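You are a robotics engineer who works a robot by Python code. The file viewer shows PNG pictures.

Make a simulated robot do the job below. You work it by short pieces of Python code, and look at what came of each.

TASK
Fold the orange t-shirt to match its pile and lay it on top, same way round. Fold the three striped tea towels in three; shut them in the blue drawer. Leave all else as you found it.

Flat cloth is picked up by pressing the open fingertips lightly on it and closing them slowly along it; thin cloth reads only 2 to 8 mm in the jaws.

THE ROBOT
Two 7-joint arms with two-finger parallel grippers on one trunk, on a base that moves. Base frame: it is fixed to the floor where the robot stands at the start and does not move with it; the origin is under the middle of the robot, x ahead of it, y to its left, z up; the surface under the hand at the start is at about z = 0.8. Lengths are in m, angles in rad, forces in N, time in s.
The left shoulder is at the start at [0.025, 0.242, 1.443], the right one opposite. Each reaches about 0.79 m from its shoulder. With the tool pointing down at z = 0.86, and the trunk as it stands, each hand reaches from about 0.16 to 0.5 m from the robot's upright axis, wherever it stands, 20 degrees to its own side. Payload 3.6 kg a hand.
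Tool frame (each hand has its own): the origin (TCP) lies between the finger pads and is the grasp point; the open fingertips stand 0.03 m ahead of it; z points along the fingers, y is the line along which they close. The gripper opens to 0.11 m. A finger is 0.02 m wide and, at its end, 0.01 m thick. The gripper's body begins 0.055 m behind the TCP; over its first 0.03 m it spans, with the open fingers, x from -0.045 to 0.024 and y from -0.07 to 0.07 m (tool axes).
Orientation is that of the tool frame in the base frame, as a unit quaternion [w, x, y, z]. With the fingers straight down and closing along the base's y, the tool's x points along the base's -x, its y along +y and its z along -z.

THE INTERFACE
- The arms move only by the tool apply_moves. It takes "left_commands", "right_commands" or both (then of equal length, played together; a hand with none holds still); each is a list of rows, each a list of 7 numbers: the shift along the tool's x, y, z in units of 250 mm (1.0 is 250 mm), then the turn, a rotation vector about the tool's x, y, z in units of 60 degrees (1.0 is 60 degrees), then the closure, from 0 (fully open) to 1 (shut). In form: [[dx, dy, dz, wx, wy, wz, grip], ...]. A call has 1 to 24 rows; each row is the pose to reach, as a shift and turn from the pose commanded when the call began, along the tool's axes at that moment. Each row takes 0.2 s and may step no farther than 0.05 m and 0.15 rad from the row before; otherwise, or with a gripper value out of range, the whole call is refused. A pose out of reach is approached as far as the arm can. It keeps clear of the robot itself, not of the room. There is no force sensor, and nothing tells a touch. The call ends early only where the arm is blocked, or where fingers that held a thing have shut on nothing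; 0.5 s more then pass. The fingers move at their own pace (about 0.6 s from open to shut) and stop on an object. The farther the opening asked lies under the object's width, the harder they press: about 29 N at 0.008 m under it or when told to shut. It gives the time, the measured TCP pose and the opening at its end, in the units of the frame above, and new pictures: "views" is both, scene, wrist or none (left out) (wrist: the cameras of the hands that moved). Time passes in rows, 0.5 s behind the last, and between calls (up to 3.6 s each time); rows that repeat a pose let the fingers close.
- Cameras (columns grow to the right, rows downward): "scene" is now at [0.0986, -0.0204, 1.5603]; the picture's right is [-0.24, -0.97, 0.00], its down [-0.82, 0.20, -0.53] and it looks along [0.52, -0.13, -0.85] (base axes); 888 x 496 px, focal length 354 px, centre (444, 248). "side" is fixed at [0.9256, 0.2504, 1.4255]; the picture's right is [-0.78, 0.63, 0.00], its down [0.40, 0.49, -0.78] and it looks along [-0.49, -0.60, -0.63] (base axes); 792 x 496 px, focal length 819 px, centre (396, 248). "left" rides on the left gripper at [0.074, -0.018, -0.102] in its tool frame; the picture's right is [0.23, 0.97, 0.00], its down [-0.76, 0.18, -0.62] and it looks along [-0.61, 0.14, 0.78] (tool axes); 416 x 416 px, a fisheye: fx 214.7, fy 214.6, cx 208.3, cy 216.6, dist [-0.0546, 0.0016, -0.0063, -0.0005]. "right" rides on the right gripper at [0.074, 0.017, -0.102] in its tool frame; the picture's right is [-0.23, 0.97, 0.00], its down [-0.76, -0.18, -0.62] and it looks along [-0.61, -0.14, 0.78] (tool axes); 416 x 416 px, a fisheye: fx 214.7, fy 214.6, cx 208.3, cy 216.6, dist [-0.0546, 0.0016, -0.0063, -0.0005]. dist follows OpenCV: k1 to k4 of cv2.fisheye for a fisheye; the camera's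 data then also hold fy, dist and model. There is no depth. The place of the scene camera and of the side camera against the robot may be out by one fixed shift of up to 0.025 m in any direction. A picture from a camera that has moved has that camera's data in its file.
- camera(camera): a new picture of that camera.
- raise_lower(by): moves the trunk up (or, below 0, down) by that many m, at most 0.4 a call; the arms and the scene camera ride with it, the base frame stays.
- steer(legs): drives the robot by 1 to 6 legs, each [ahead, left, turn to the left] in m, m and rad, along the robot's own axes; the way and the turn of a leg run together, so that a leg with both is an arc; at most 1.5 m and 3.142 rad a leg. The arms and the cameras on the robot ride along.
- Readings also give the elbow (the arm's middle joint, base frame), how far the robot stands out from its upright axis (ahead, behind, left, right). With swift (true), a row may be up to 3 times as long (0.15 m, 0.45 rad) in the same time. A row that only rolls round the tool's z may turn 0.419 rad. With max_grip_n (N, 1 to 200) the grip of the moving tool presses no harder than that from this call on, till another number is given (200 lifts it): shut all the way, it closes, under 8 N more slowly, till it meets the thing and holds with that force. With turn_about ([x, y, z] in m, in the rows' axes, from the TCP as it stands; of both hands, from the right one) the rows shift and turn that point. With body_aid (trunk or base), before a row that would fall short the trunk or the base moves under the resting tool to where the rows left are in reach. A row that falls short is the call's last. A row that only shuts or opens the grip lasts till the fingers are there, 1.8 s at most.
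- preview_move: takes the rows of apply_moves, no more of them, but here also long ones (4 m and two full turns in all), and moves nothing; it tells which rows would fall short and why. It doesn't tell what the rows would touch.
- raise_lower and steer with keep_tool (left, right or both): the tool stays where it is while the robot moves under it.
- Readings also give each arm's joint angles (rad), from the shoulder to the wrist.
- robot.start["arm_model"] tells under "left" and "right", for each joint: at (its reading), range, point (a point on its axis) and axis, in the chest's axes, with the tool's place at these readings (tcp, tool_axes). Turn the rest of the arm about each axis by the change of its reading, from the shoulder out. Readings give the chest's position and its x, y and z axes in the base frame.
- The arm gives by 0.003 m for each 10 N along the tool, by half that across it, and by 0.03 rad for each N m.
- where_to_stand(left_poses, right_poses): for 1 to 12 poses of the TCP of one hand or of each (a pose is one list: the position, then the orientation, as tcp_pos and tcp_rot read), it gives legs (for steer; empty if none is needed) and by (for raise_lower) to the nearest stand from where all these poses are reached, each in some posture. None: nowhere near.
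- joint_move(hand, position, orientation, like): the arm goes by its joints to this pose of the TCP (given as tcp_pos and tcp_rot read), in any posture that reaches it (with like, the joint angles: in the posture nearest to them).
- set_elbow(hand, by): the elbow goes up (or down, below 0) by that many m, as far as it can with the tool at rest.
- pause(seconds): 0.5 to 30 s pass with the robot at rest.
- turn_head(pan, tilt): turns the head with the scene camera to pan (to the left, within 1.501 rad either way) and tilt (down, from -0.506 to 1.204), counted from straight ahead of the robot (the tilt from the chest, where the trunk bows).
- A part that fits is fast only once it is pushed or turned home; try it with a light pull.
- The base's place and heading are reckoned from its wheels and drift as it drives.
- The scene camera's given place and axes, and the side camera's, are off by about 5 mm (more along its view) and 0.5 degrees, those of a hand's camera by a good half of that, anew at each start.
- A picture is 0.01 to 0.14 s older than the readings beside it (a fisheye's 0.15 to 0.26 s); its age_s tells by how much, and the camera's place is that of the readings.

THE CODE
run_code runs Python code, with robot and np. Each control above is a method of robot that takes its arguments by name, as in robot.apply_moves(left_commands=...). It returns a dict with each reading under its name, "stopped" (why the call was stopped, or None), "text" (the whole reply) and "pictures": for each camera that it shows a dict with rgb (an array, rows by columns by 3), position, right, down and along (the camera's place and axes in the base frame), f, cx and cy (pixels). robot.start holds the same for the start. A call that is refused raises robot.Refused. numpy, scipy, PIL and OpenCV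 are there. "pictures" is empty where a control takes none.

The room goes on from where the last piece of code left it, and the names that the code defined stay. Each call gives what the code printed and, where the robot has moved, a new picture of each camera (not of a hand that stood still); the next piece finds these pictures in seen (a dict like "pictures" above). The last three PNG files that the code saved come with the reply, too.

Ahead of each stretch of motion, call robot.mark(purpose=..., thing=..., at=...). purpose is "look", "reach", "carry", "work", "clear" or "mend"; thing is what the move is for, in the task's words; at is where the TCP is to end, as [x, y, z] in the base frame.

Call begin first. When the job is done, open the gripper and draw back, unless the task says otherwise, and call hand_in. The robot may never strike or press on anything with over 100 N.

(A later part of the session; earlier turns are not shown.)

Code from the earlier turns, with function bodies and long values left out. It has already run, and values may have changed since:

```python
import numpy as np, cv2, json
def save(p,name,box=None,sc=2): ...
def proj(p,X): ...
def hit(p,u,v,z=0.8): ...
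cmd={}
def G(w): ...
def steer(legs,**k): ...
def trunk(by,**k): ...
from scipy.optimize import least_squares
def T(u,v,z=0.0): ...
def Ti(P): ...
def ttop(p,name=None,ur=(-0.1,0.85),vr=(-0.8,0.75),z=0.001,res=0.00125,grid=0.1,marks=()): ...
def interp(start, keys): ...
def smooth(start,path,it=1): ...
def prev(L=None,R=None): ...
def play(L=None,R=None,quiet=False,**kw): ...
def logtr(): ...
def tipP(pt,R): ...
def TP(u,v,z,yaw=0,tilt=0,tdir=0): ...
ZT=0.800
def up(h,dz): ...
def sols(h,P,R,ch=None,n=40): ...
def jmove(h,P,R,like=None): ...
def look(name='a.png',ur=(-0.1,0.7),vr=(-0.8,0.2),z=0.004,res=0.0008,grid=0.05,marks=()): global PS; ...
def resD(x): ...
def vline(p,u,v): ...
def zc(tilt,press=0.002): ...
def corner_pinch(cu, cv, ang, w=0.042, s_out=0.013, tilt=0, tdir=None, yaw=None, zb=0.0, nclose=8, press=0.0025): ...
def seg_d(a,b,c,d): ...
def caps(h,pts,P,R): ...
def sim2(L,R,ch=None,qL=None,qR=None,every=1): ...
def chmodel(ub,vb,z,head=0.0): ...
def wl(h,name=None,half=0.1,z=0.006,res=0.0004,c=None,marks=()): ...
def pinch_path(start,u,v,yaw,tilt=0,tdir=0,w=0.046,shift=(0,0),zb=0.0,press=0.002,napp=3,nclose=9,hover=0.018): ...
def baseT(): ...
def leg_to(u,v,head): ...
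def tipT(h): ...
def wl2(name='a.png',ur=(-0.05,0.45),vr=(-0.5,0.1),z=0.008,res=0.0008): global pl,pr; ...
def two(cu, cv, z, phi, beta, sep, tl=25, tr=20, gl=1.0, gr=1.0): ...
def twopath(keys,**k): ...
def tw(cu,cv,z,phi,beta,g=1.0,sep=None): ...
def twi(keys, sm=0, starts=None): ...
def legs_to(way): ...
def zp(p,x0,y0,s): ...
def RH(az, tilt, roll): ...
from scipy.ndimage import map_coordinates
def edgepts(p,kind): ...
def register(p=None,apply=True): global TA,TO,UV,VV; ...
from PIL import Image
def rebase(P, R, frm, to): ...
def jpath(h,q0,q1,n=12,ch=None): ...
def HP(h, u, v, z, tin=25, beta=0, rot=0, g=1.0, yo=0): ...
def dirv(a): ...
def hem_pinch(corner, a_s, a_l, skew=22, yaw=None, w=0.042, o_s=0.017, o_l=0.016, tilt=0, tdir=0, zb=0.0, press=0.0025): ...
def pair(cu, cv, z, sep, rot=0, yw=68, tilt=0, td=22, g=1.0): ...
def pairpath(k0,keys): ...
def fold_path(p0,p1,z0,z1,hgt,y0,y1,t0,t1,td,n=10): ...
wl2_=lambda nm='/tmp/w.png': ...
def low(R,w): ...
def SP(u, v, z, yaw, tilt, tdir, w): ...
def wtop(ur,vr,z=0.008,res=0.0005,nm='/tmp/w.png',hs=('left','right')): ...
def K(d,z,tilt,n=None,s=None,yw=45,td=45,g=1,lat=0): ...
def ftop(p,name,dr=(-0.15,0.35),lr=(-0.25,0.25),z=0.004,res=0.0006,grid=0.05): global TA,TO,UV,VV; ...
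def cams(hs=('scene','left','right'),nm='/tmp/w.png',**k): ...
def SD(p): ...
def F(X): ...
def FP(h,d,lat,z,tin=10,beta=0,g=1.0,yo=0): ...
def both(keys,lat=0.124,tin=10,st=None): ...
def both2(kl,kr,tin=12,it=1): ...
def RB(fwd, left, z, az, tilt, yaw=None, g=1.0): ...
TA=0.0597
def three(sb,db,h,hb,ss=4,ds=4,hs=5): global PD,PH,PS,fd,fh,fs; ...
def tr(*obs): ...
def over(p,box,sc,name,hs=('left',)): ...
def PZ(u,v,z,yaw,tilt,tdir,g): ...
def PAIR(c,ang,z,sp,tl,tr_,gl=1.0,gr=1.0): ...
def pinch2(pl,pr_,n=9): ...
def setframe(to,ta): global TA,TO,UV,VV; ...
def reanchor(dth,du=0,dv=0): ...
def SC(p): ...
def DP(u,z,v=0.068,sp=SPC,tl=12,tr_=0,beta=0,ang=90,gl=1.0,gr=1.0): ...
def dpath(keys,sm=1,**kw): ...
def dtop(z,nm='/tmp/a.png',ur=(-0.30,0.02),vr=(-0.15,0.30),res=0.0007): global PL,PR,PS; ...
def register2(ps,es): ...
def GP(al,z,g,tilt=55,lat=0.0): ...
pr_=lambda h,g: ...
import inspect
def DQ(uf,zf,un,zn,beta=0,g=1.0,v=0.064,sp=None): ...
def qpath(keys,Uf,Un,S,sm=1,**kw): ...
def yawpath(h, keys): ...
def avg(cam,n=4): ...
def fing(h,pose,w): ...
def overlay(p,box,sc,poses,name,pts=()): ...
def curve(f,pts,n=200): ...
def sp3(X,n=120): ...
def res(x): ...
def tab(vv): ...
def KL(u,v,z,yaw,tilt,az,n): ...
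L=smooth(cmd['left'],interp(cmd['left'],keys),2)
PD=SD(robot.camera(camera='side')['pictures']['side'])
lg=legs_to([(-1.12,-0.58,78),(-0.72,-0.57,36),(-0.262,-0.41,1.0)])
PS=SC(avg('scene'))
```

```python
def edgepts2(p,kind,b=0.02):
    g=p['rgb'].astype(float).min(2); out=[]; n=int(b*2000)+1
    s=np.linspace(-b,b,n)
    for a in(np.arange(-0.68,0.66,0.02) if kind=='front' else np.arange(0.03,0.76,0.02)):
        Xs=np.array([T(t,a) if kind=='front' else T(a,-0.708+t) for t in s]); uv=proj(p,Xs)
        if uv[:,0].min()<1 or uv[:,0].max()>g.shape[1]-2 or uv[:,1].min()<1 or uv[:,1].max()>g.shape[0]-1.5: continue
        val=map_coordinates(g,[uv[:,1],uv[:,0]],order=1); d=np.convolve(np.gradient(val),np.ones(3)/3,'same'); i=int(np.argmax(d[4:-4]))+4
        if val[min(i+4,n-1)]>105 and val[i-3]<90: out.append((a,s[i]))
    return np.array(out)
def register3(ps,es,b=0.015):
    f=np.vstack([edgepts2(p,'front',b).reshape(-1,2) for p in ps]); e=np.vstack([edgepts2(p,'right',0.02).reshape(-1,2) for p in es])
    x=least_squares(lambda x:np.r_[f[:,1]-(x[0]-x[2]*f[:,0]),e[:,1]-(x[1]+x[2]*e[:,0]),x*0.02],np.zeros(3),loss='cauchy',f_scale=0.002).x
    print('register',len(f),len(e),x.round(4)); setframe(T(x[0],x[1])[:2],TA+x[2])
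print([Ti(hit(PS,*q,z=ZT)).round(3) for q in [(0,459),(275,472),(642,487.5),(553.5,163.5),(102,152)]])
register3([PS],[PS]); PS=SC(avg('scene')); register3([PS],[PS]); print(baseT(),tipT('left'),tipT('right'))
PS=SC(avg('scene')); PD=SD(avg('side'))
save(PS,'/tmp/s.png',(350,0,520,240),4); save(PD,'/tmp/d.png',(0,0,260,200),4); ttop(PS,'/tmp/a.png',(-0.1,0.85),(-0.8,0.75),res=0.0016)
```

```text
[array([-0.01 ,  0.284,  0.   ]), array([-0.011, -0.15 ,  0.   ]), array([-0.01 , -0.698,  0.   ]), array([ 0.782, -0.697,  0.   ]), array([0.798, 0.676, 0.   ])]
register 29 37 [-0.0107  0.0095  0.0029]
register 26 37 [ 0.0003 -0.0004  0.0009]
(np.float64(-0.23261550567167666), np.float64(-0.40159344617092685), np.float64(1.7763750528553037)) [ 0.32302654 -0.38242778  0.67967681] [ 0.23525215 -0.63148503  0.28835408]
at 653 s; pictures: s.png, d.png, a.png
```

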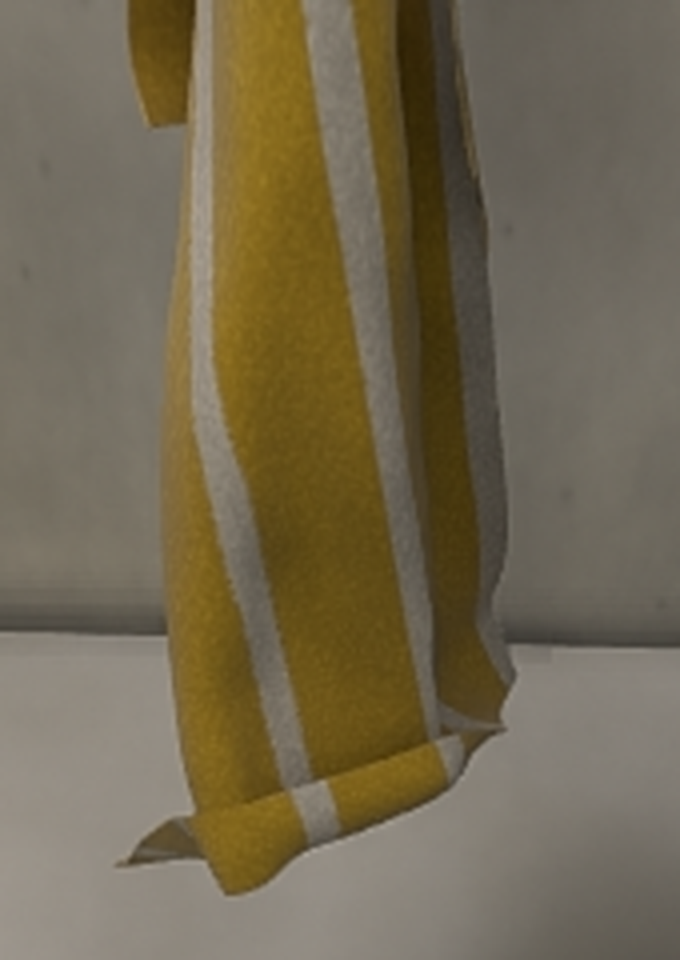

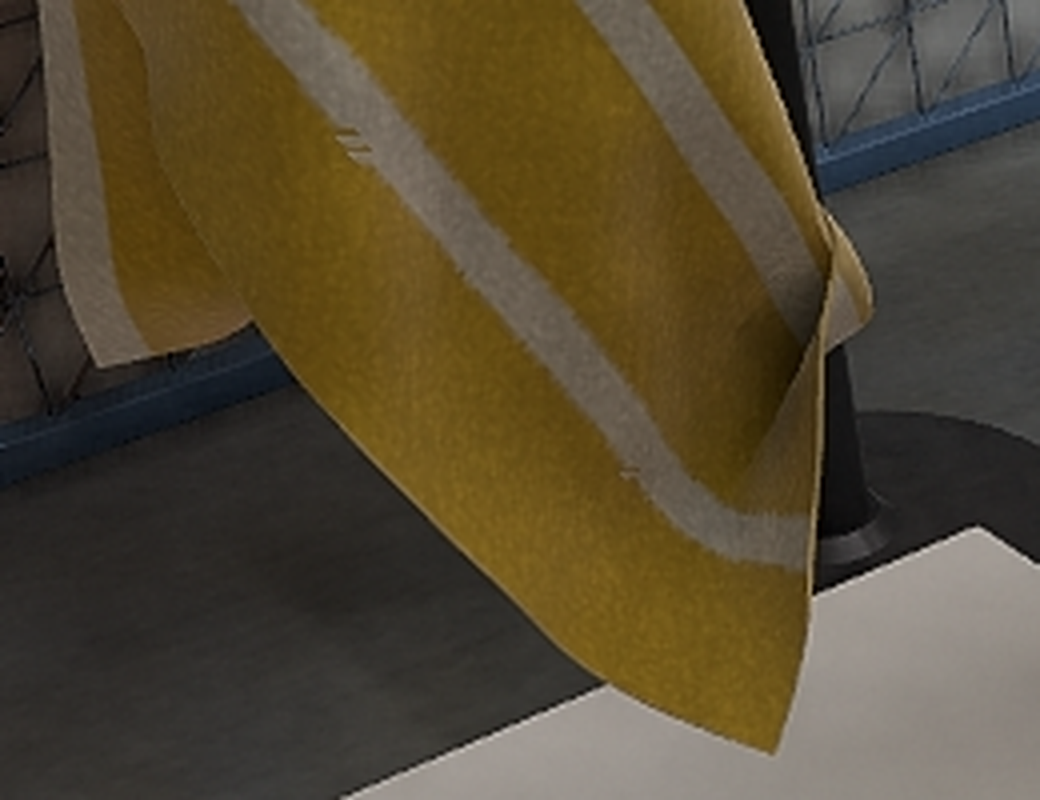

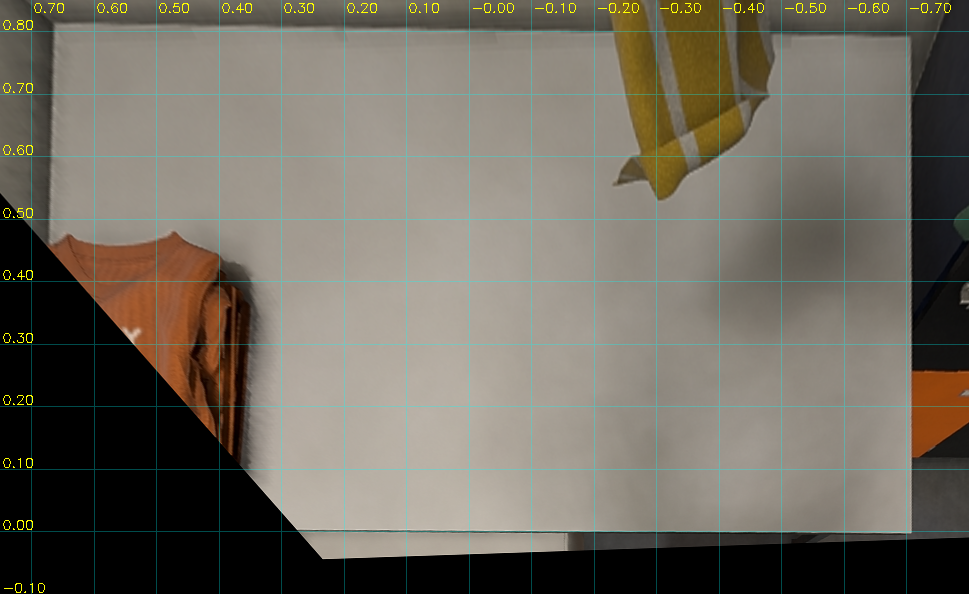

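```python
fs=zp(PS,350,0,4); fd=zp(PD,0,0,4)
print('B',end=' '); B=tr(fs(515,680),fd(100,366))
print('C',end=' '); C=tr(fs(115,865),fd(777,755))
print('B stripe/hem',end=' '); tr(fs(507,700),fd(148,352))
print('cuff',end=' '); tr(fs(195,815),fd(830,225))
print('edge',end=' '); tr(fs(508,530),fd(58,255))
print(Ti(PD['position']),Ti(PS['position']))
```

```text
B [ 0.356 -0.458  0.3  ] [0.0024 0.0024]
C [ 0.3   -0.307  0.251] [0.0009 0.0009]
B stripe/hem [ 0.346 -0.455  0.299] [0.0035 0.0035]
cuff [ 0.242 -0.353  0.33 ] [0.0013 0.0013]
edge [ 0.368 -0.446  0.343] [0.01 0.01]
[0.55338864 0.19382251 0.63246457] [-0.0855423  -0.42117467  0.62693135]
at 653 s; pictures: none, as the robot has not moved
```

```python
robot.mark(purpose='reach',thing='yellow striped tea towel',at=list(T(0.28,-0.43,0.225)))
trunk(-0.1); print(tipT('left'),tipT('right'))
L=smooth(cmd['left'],interp(cmd['left'],[(*TP(0.335,-0.375,0.58,-200,75,-20),1.0,6),(*TP(0.34,-0.365,0.58,-232,75,-52),1.0,7),(None,None,None,2)]),3)
R=smooth(cmd['right'],interp(cmd['right'],[(*TP(0.27,-0.59,0.21,70,50,62),G(0.046),7),(*TP(0.285,-0.535,0.222,84,74,84),G(0.05),8)]),2)
sim2(L,R+[(*TP(0.29,-0.41,0.222,84,74,84),G(0.05))],every=3); prev(L,R)
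```

```text
t 655.0 stopped None base [0.1666, -0.4261, 0.093] chest [0.2151, -0.4241, 1.202] pitch 7.7 trunk [-0.314, 0.449] out [0.56, 0.31, 0.31, 0.58]
  left [ 0.6904 -0.379   1.3893] err mm [0. 0. 0.] rot err 0.0 w 0.0023 elbow [0.447, -0.1409, 1.405] q [2.423, 0.154, -1.573, 1.642, 1.662, -2.04, -0.92]
  right [ 0.6392 -0.6334  1.0178] err mm [0. 0. 0.] rot err 0.0 w 0.0422 elbow [0.43, -0.92, 1.1519] q [1.323, 1.136, -1.141, 2.183, 1.836, -1.639, 0.539]
[ 0.32142886 -0.38212564  0.58143113] [ 0.23493327 -0.63093738  0.18997565]
0 L [ 2.4  0.2 -1.5  1.7  1.6 -2.  -1. ] e0.000 [ 0.07 -0.12  0.59] R [ 1.3  1.2 -1.1  2.2  1.8 -1.5  0.4] e0.000 [-0.01 -0.91  0.35] gap 0.257
3 L [ 2.2  0.4 -1.4  1.8  1.4 -1.7 -1.3] e0.000 [ 0.08 -0.07  0.56] R [ 1.2  1.2 -1.   2.1  1.8 -1.2  0.1] e0.000 [-0.02 -0.92  0.34] gap 0.310
6 L [ 2.1  0.5 -1.3  1.8  1.4 -1.4 -1.7] e0.000 [ 0.09 -0.03  0.52] R [ 1.   1.2 -0.9  2.   1.9 -1.  -0.3] e0.000 [-0.03 -0.92  0.33] gap 0.361
9 L [ 2.   0.6 -1.2  1.8  1.5 -1.2 -2.1] e0.000 [ 0.08 -0.    0.49] R [ 0.9  1.1 -0.9  1.9  2.2 -1.  -0.6] e0.000 [-0.02 -0.91  0.31] gap 0.373
12 L [ 1.9  0.6 -1.   1.7  1.7 -1.1 -2.5] e0.000 [0.09 0.   0.47] R [ 0.8  1.  -0.7  1.8  2.4 -1.1 -0.7] e0.000 [-0.01 -0.88  0.27] gap 0.373
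15 L [ 1.8  0.6 -0.9  1.6  1.8 -1.1 -2.6] e0.000 [ 0.1  -0.01  0.45] R [ 0.9  0.6 -0.8  1.7  2.1 -1.  -0.6] e0.000 [ 0.05 -0.8   0.22] gap 0.309
left 15 steps [0.004 0.086]
right 15 steps [0.006 0.081]
every row is in reach
at 655 s; pictures: scene, right, left, side
```

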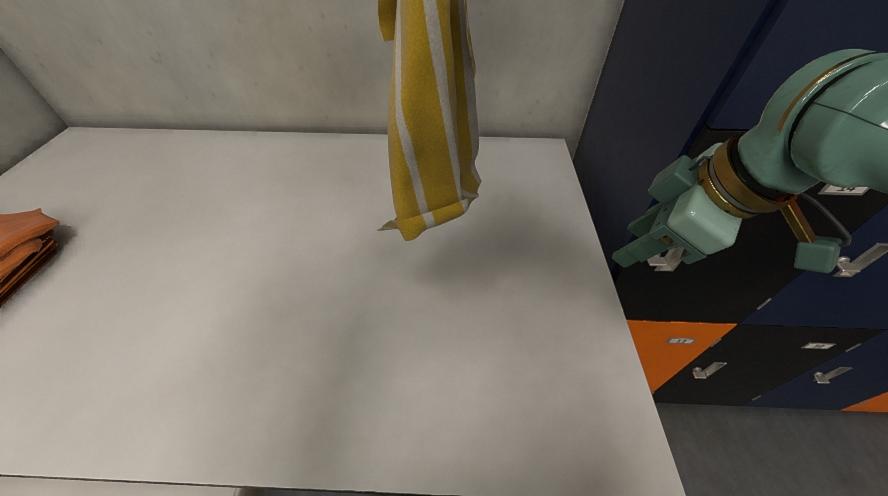

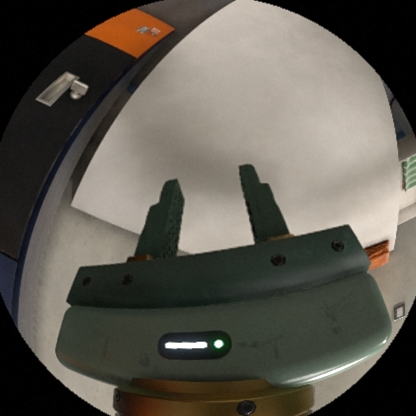

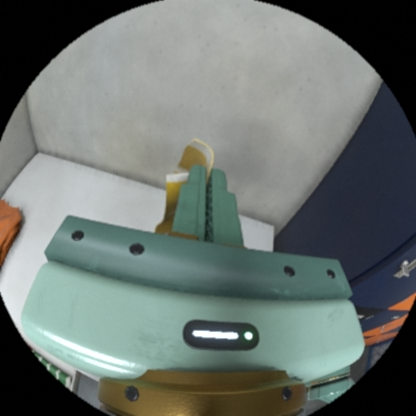

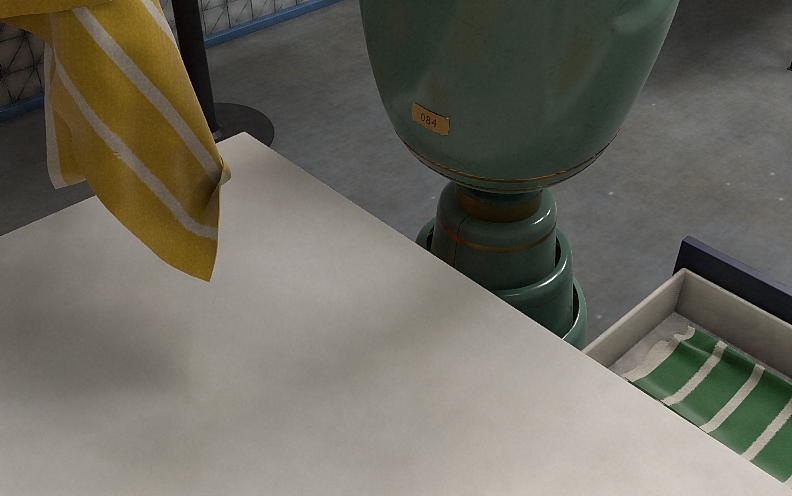

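```python
play(L,R)
three((360,60,620,300),(0,60,330,330),'right',(90,60,330,300),ss=4,ds=3,hs=4)
```

```text
t 659.7 stopped None base [0.1667, -0.4261, 0.093] chest [0.2165, -0.4243, 1.2016] pitch 7.8 trunk [-0.314, 0.449] out [0.58, 0.31, 0.48, 0.55]
  left [ 0.7181 -0.3319  1.3859] err mm [ 1.3  0.5 -1.9] rot err 0.003 w 0.0023 elbow [0.4579, 0.0, 1.2711] q [1.927, 0.616, -1.089, 1.656, 1.817, -1.014, -2.611]
  right [ 0.6903 -0.5558  1.0292] err mm [-0.2  0.2 -1.1] rot err 0.004 w 0.0482 elbow [0.4321, -0.8829, 1.0609] q [0.871, 0.916, -0.768, 1.67, 2.569, -1.152, -0.908]
at 660 s; pictures: scene, right, left, side, s.png, d.png, h.png
```

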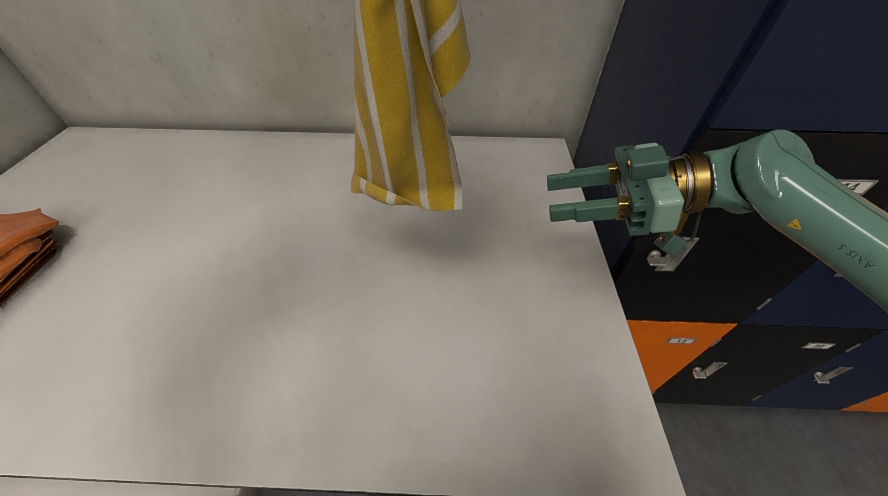

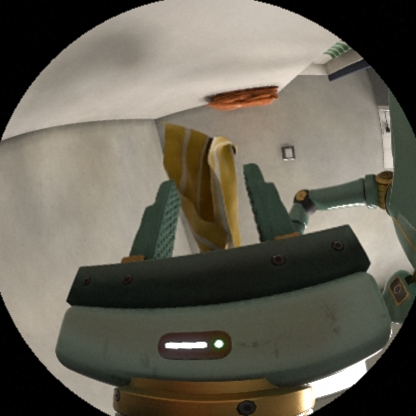

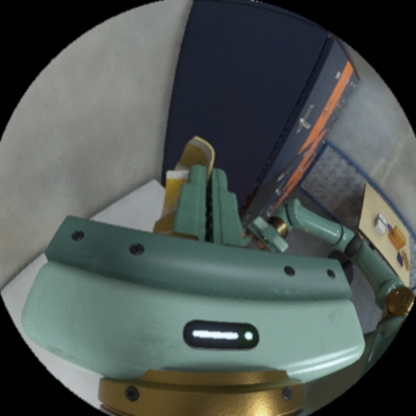

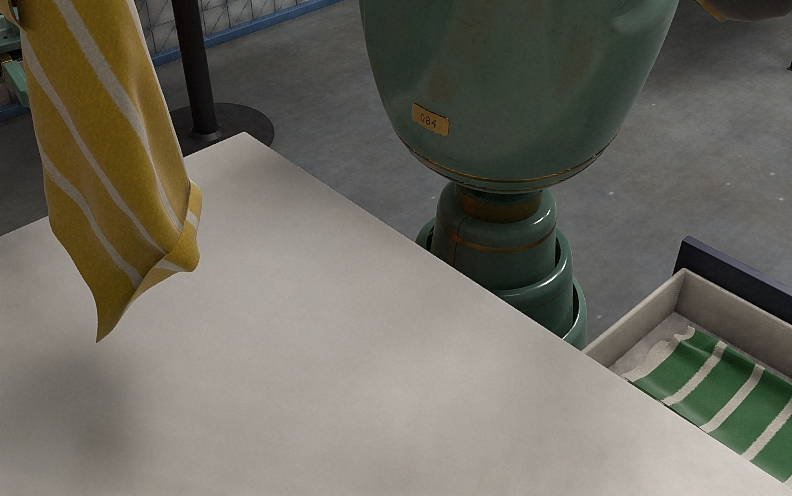

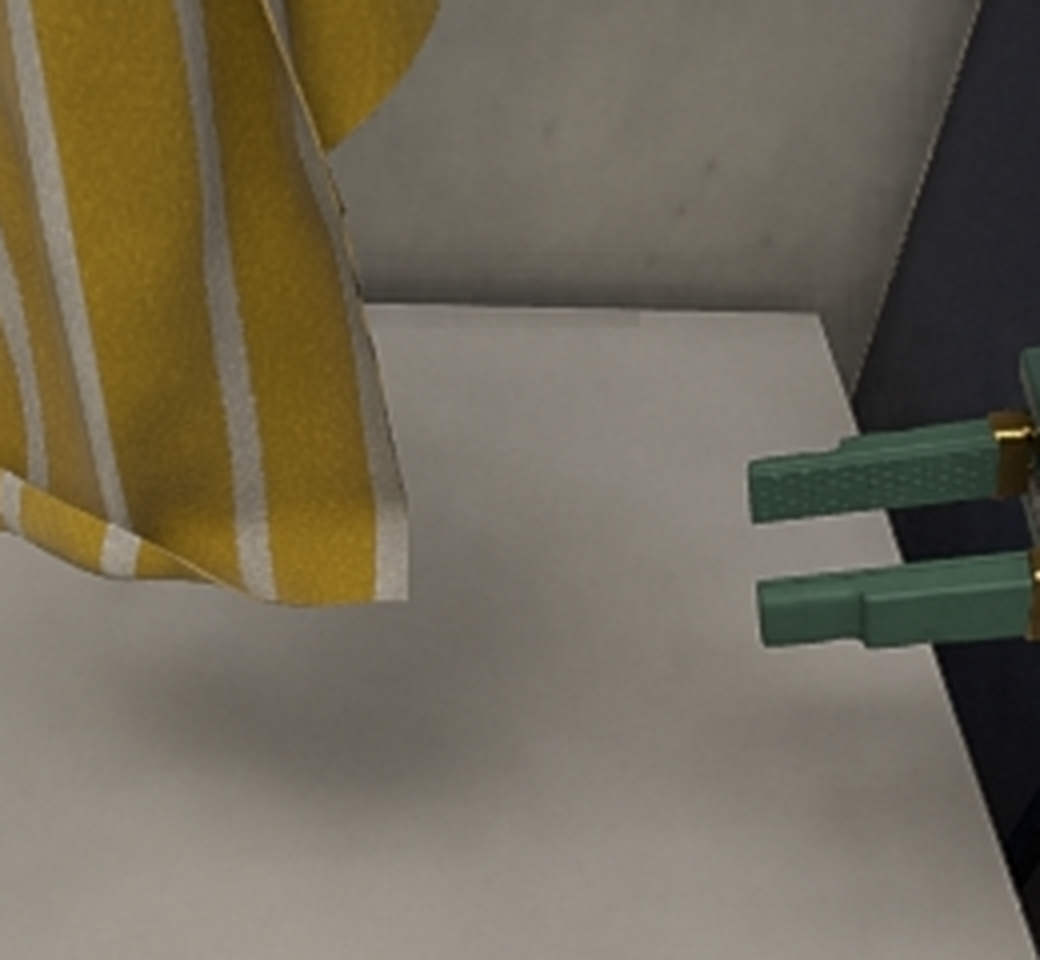

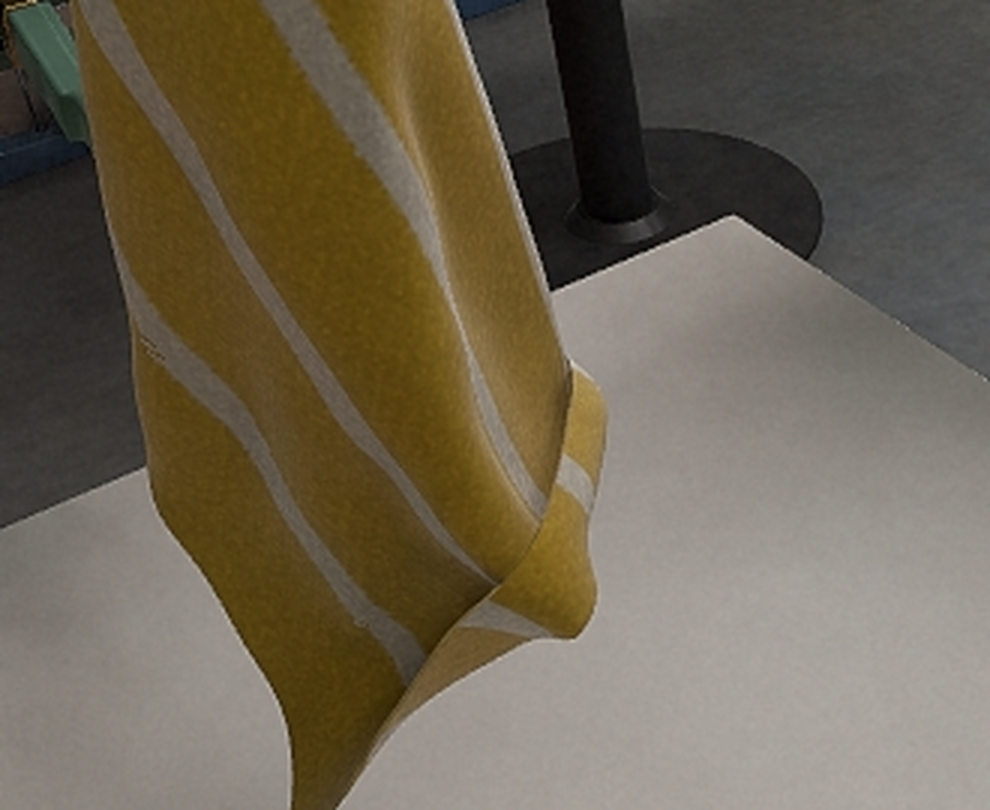

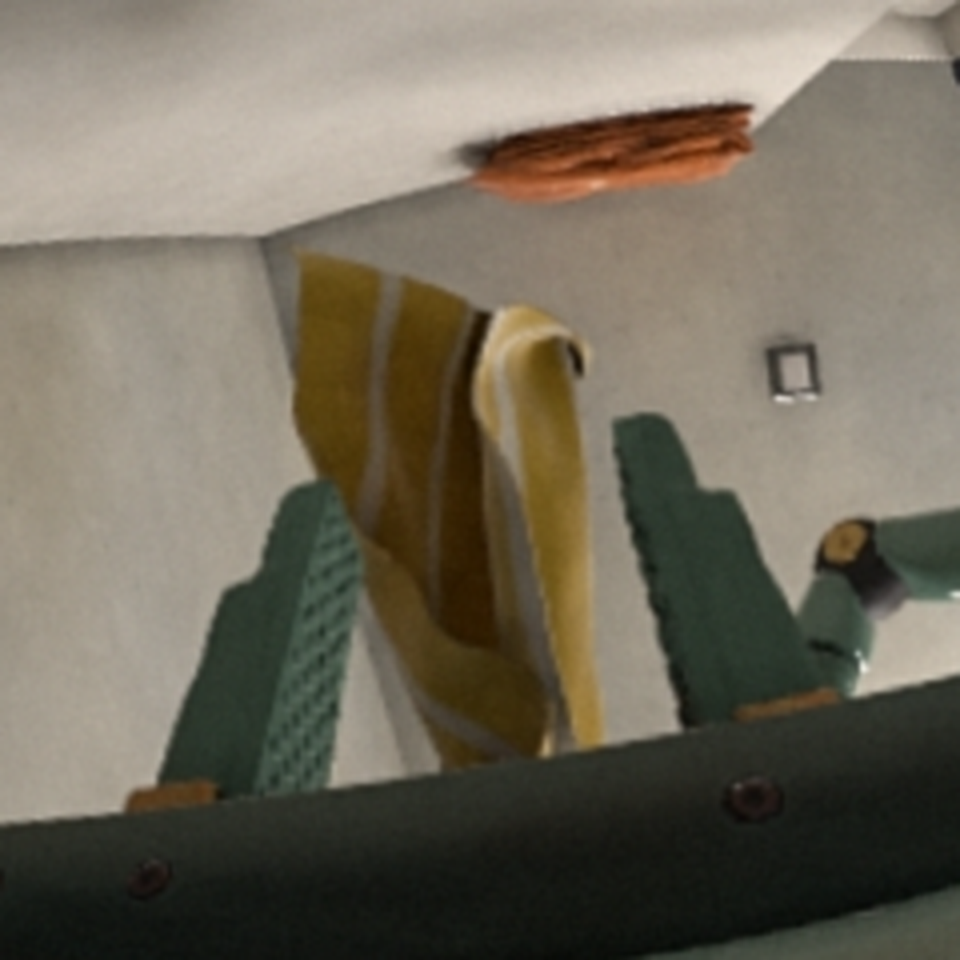

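```python
B=tr(fs(408,600),fh(503,308)); tr(fs(407,500),fh(476,400)); tr(fs(262,600),fh(535,308))
# offsets of the fingertips as the scene camera sees them
Pp,Rr,_=cmd['right']
for s in(-1,1): print(((proj(PS,Pp+Rr@np.array([0,s*0.0241,0.03]))-np.array([360,60])+0.5)*4).round(), ((proj(PH,Pp+Rr@np.array([0.01,s*0.0241,0.03]))-np.array([90,60])+0.5)*4).round())
old=(PS,PH)
three((360,60,620,300),(0,60,330,330),'right',(90,60,330,300),ss=4,ds=3,hs=4)
Image.fromarray(np.hstack([np.array(Image.fromarray(p['rgb']).crop((400,130,500,230)).resize((500,500),Image.LANCZOS)) for p in (old[0],PS)])).save('/tmp/d.png')
```

```text
[ 0.292 -0.43   0.196] [0.0052 0.0052]
[ 0.308 -0.427  0.224] [0.0071 0.0071]
[ 0.288 -0.381  0.199] [0.005 0.005]
[739. 530.] [331. 476.]
[746. 632.] [602. 419.]
at 660 s; pictures: s.png, h.png, d.png
```

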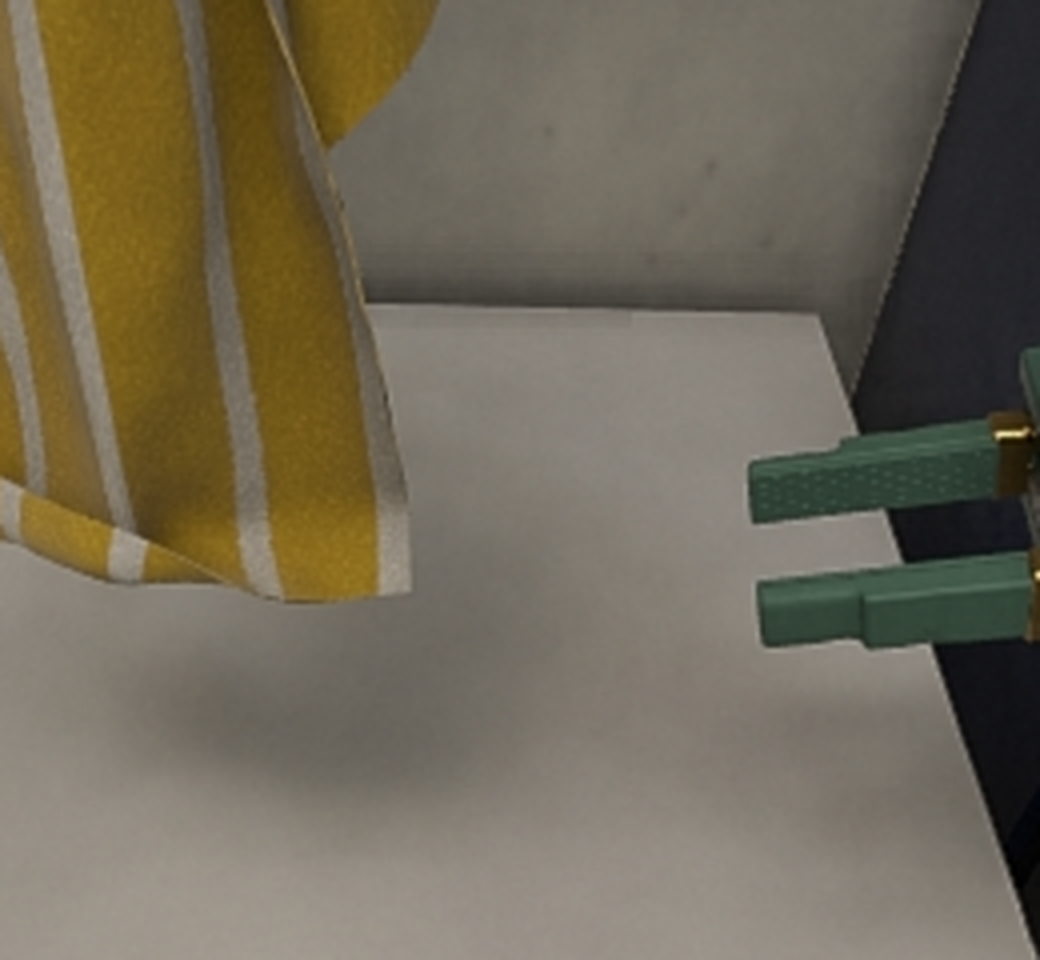

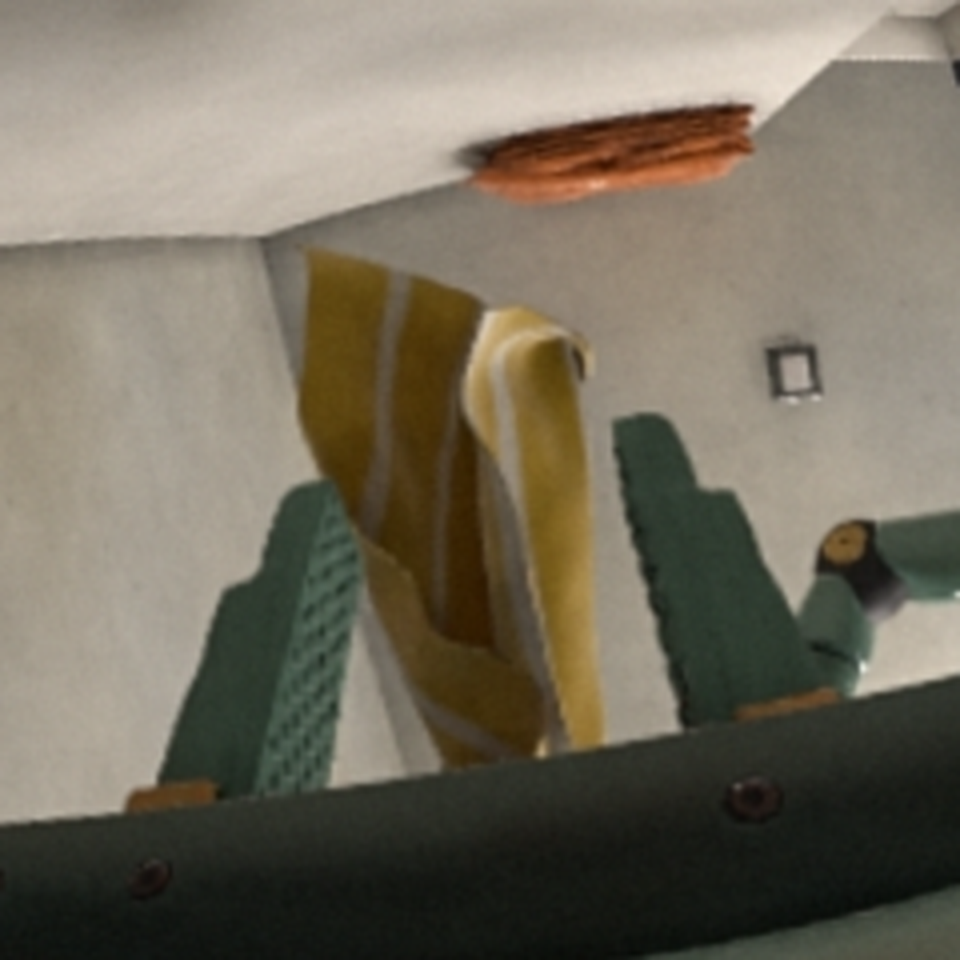

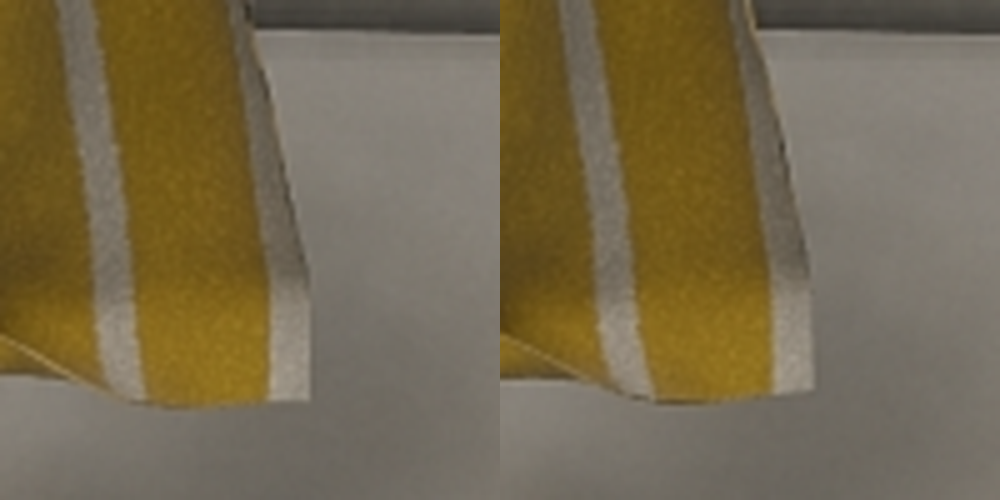

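```python
B=tr(fs(397,627),fh(495-7,308-4)); B2=tr(fs(396,531),fh(470-7,400-4)); B3=tr(fs(252,631),fh(532-7,308-4))
print(np.linalg.norm(B-tipT('left')))
fs_=fs
print('edge up',end=' '); tr(fs(352,330),fh(515-7,505-4))
```

```text
[ 0.293 -0.427  0.19 ] [0. 0.]
[ 0.308 -0.425  0.217] [0.0015 0.0015]
[ 0.288 -0.378  0.193] [0.0006 0.0006]
0.39758694014565754
edge up [ 0.314 -0.405  0.271] [0.017 0.017]
at 660 s; pictures: none, as the robot has not moved
```

```python
robot.mark(purpose='reach',thing='yellow striped tea towel',at=list(T(0.301,-0.43,0.21)))
R=smooth(cmd['right'],interp(cmd['right'],[(*TP(0.301,-0.465,0.214,92,76,92),G(0.044),4),(*TP(0.300,-0.401,0.203,92,76,92),G(0.044),5)]),1)
if prev(None,R):
    play(None,R)
    three((380,120,560,260),(0,60,330,330),'right',(130,90,290,250),ss=6,ds=3,hs=6)
```

```text
right 9 steps [0.018 0.036]
every row is in reach
t 662.8 stopped None base [0.1667, -0.4261, 0.093] chest [0.2168, -0.4242, 1.2013] pitch 7.8 trunk [-0.314, 0.449] out [0.59, 0.31, 0.48, 0.46]
  left [ 0.7184 -0.3318  1.3859] err mm [ 1.6  0.6 -1.9] rot err 0.006 w 0.0023 elbow [0.4579, 0.0, 1.2711] q [1.927, 0.614, -1.089, 1.656, 1.817, -1.016, -2.609]
  right [ 0.7012 -0.4211  1.0088] err mm [ 0.   0.4 -1.5] rot err 0.005 w 0.0442 elbow [0.4929, -0.7851, 1.0328] q [1.002, 0.55, -0.913, 1.463, 2.438, -1.147, -0.908]
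at 663 s; pictures: scene, right, side, s.png, d.png, h.png
```

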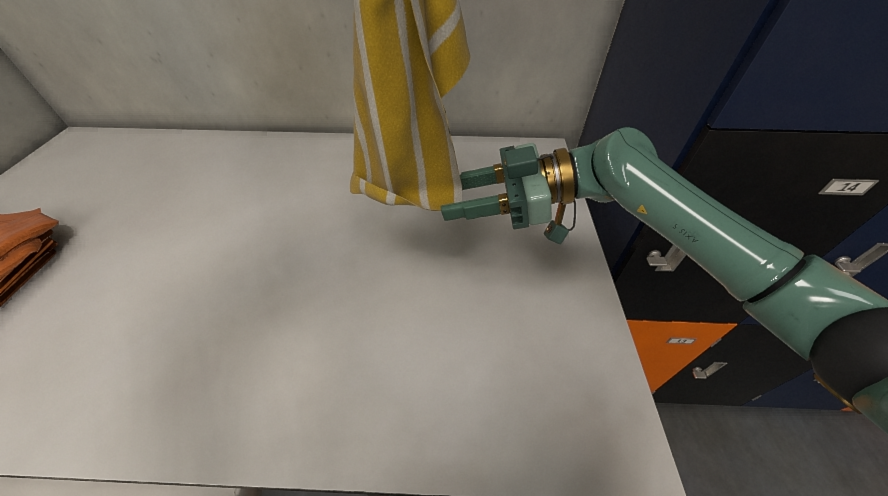

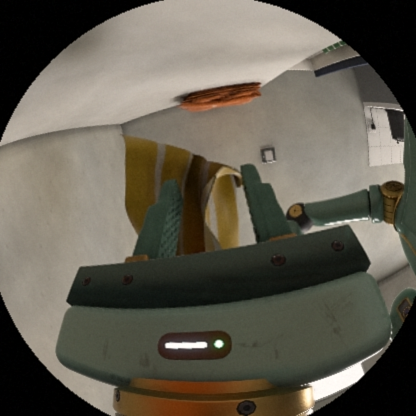

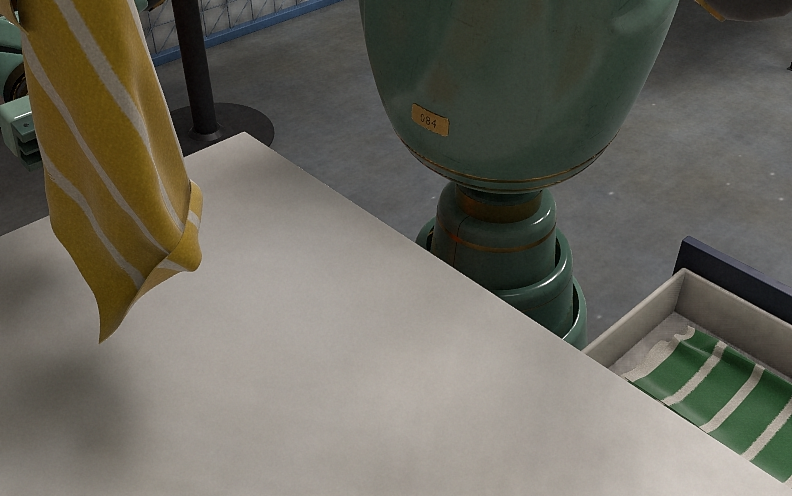

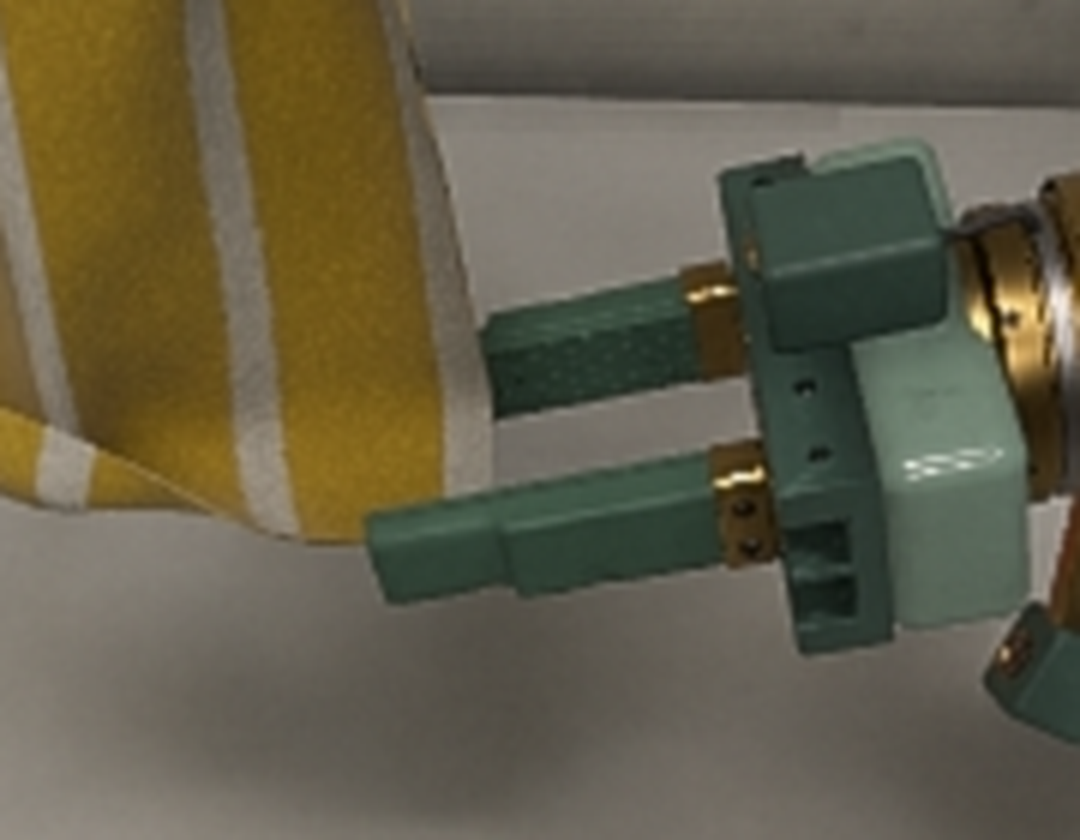

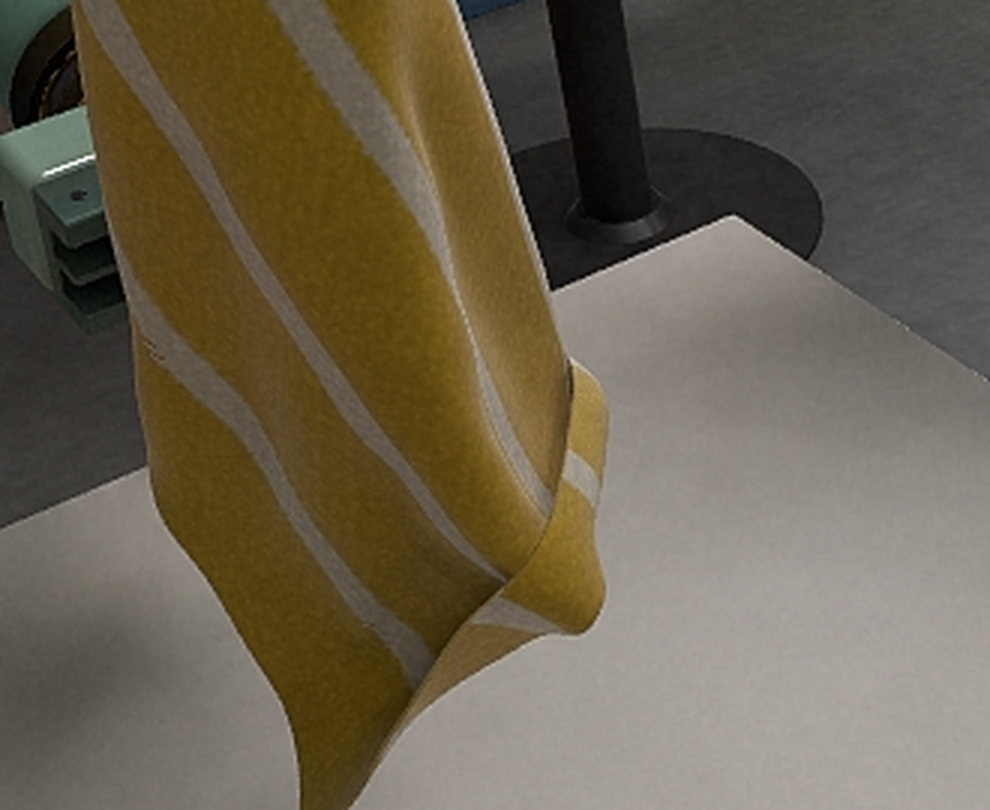

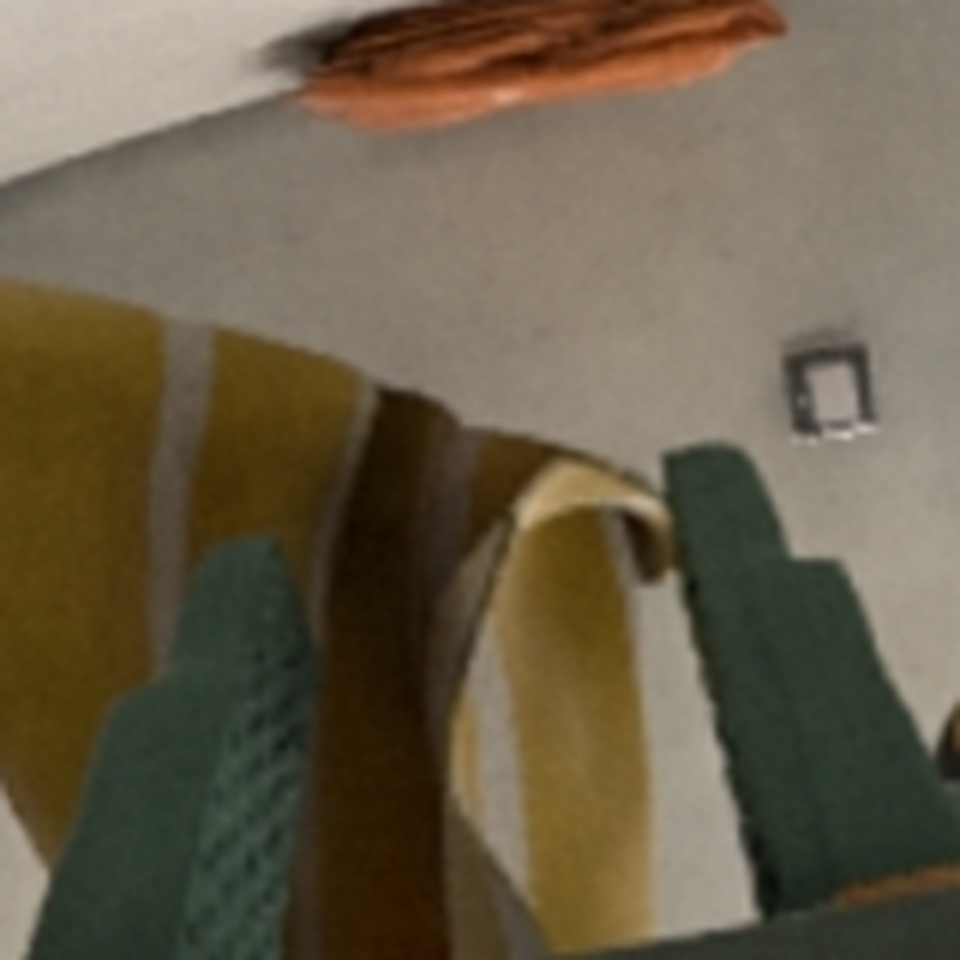

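```python
play(None,interp(cmd['right'],[(None,None,1.0,3),(None,None,None,1)]))
def mk(tinL=-38,beta=20):
    Lk=[(*TP(0.35,-0.32,0.55,-195,72,-15),1.0,6),(*TP(0.365,-0.255,0.50,-155,62,25),1.0,6),(*TP(0.375,-0.19,0.43,-118,52,50),1.0,6),(*HP('left',0.38,-0.148,0.355,tinL,beta),6)]
    Rk=[(*TP(0.315,-0.425,0.235,92,66,90),1.0,6),(*TP(0.34,-0.46,0.275,91,48,82),1.0,6),(*TP(0.365,-0.495,0.315,90,30,66),1.0,6),(*HP('right',0.38,-0.52,0.335,8,12),6)]
    return smooth(cmd['left'],interp(cmd['left'],Lk),2),smooth(cmd['right'],interp(cmd['right'],Rk),2)
L,R=mk(); sim2(L,R,every=3); prev(L,R)
print([round(float(np.linalg.norm(a[0]+0.03*a[1][:,2]-b[0]-0.03*b[1][:,2])),3) for a,b in zip(L,R)])
```

```text
t 664.6 stopped None base [0.1667, -0.4261, 0.093] chest [0.2167, -0.4241, 1.2013] pitch 7.8 trunk [-0.314, 0.449] out [0.59, 0.31, 0.48, 0.46]
  left [ 0.7184 -0.3317  1.3859] err mm [ 1.6  0.7 -1.9] rot err 0.006 w 0.0023 elbow [0.4579, 0.0, 1.2711] q [1.927, 0.614, -1.089, 1.656, 1.817, -1.016, -2.609]
  right [ 0.7015 -0.4212  1.0086] err mm [ 0.3  0.3 -1.7] rot err 0.006 w 0.002 elbow [0.4929, -0.7851, 1.0328] q [1.002, 0.548, -0.913, 1.461, 2.44, -1.148, -0.906]
0 L [ 2.   0.6 -1.2  1.7  1.7 -1.  -2.4] e0.000 [0.08 0.01 0.48] R [ 1.   0.5 -0.9  1.5  2.4 -1.2 -0.8] e0.000 [ 0.07 -0.78  0.23] gap 0.315
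3 L [ 2.1  0.6 -1.3  1.8  1.4 -1.3 -1.9] e0.000 [0.07 0.01 0.51] R [ 1.   0.5 -0.8  1.5  2.3 -1.3 -0.7] e0.000 [ 0.08 -0.78  0.24] gap 0.293
6 L [ 2.2  0.6 -1.4  1.9  1.4 -1.6 -1.4] e0.000 [ 0.07 -0.01  0.53] R [ 1.1  0.6 -0.8  1.5  2.2 -1.4 -0.5] e0.000 [ 0.09 -0.78  0.26] gap 0.274
9 L [ 2.3  0.4 -1.6  1.8  1.6 -2.  -1.1] e0.000 [ 0.08 -0.05  0.55] R [ 1.2  0.6 -0.8  1.5  2.2 -1.5 -0.4] e0.000 [ 0.1  -0.79  0.29] gap 0.234
12 L [ 2.3  0.3 -1.7  1.6  1.8 -2.1 -0.7] e0.000 [ 0.08 -0.08  0.57] R [ 1.4  0.6 -0.9  1.5  2.1 -1.6 -0.3] e0.000 [ 0.11 -0.79  0.32] gap 0.204
15 L [ 2.3  0.3 -1.9  1.5  2.  -2.2 -0.5] e0.000 [ 0.08 -0.09  0.57] R [ 1.5  0.6 -1.   1.5  2.1 -1.8 -0.2] e0.000 [ 0.12 -0.78  0.36] gap 0.196
18 L [ 2.3  0.3 -2.   1.4  2.1 -2.2 -0.3] e0.000 [ 0.09 -0.1   0.56] R [ 1.6  0.5 -1.1  1.4  2.1 -1.9 -0.1] e0.000 [ 0.13 -0.77  0.39] gap 0.176
21 L [ 2.2  0.3 -2.   1.3  2.2 -2.2 -0. ] e0.000 [ 0.1  -0.09  0.55] R [ 1.7  0.5 -1.2  1.3  2.2 -2.  -0. ] e0.000 [ 0.14 -0.75  0.42] gap 0.165
23 L [ 2.2  0.3 -2.   1.3  2.2 -2.2  0.1] e0.000 [ 0.1  -0.09  0.53] R [ 1.8  0.4 -1.3  1.2  2.2 -2.1 -0. ] e0.000 [ 0.14 -0.74  0.44] gap 0.167
left 24 steps [0.015 0.12 ]
right 24 steps [0.01 0.06]
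every row is in reach
[0.372, 0.363, 0.355, 0.347, 0.34, 0.333, 0.325, 0.319, 0.313, 0.309, 0.306, 0.305, 0.304, 0.305, 0.308, 0.312, 0.318, 0.325, 0.332, 0.338, 0.346, 0.354, 0.363, 0.373]
at 665 s; pictures: scene, right, side
```

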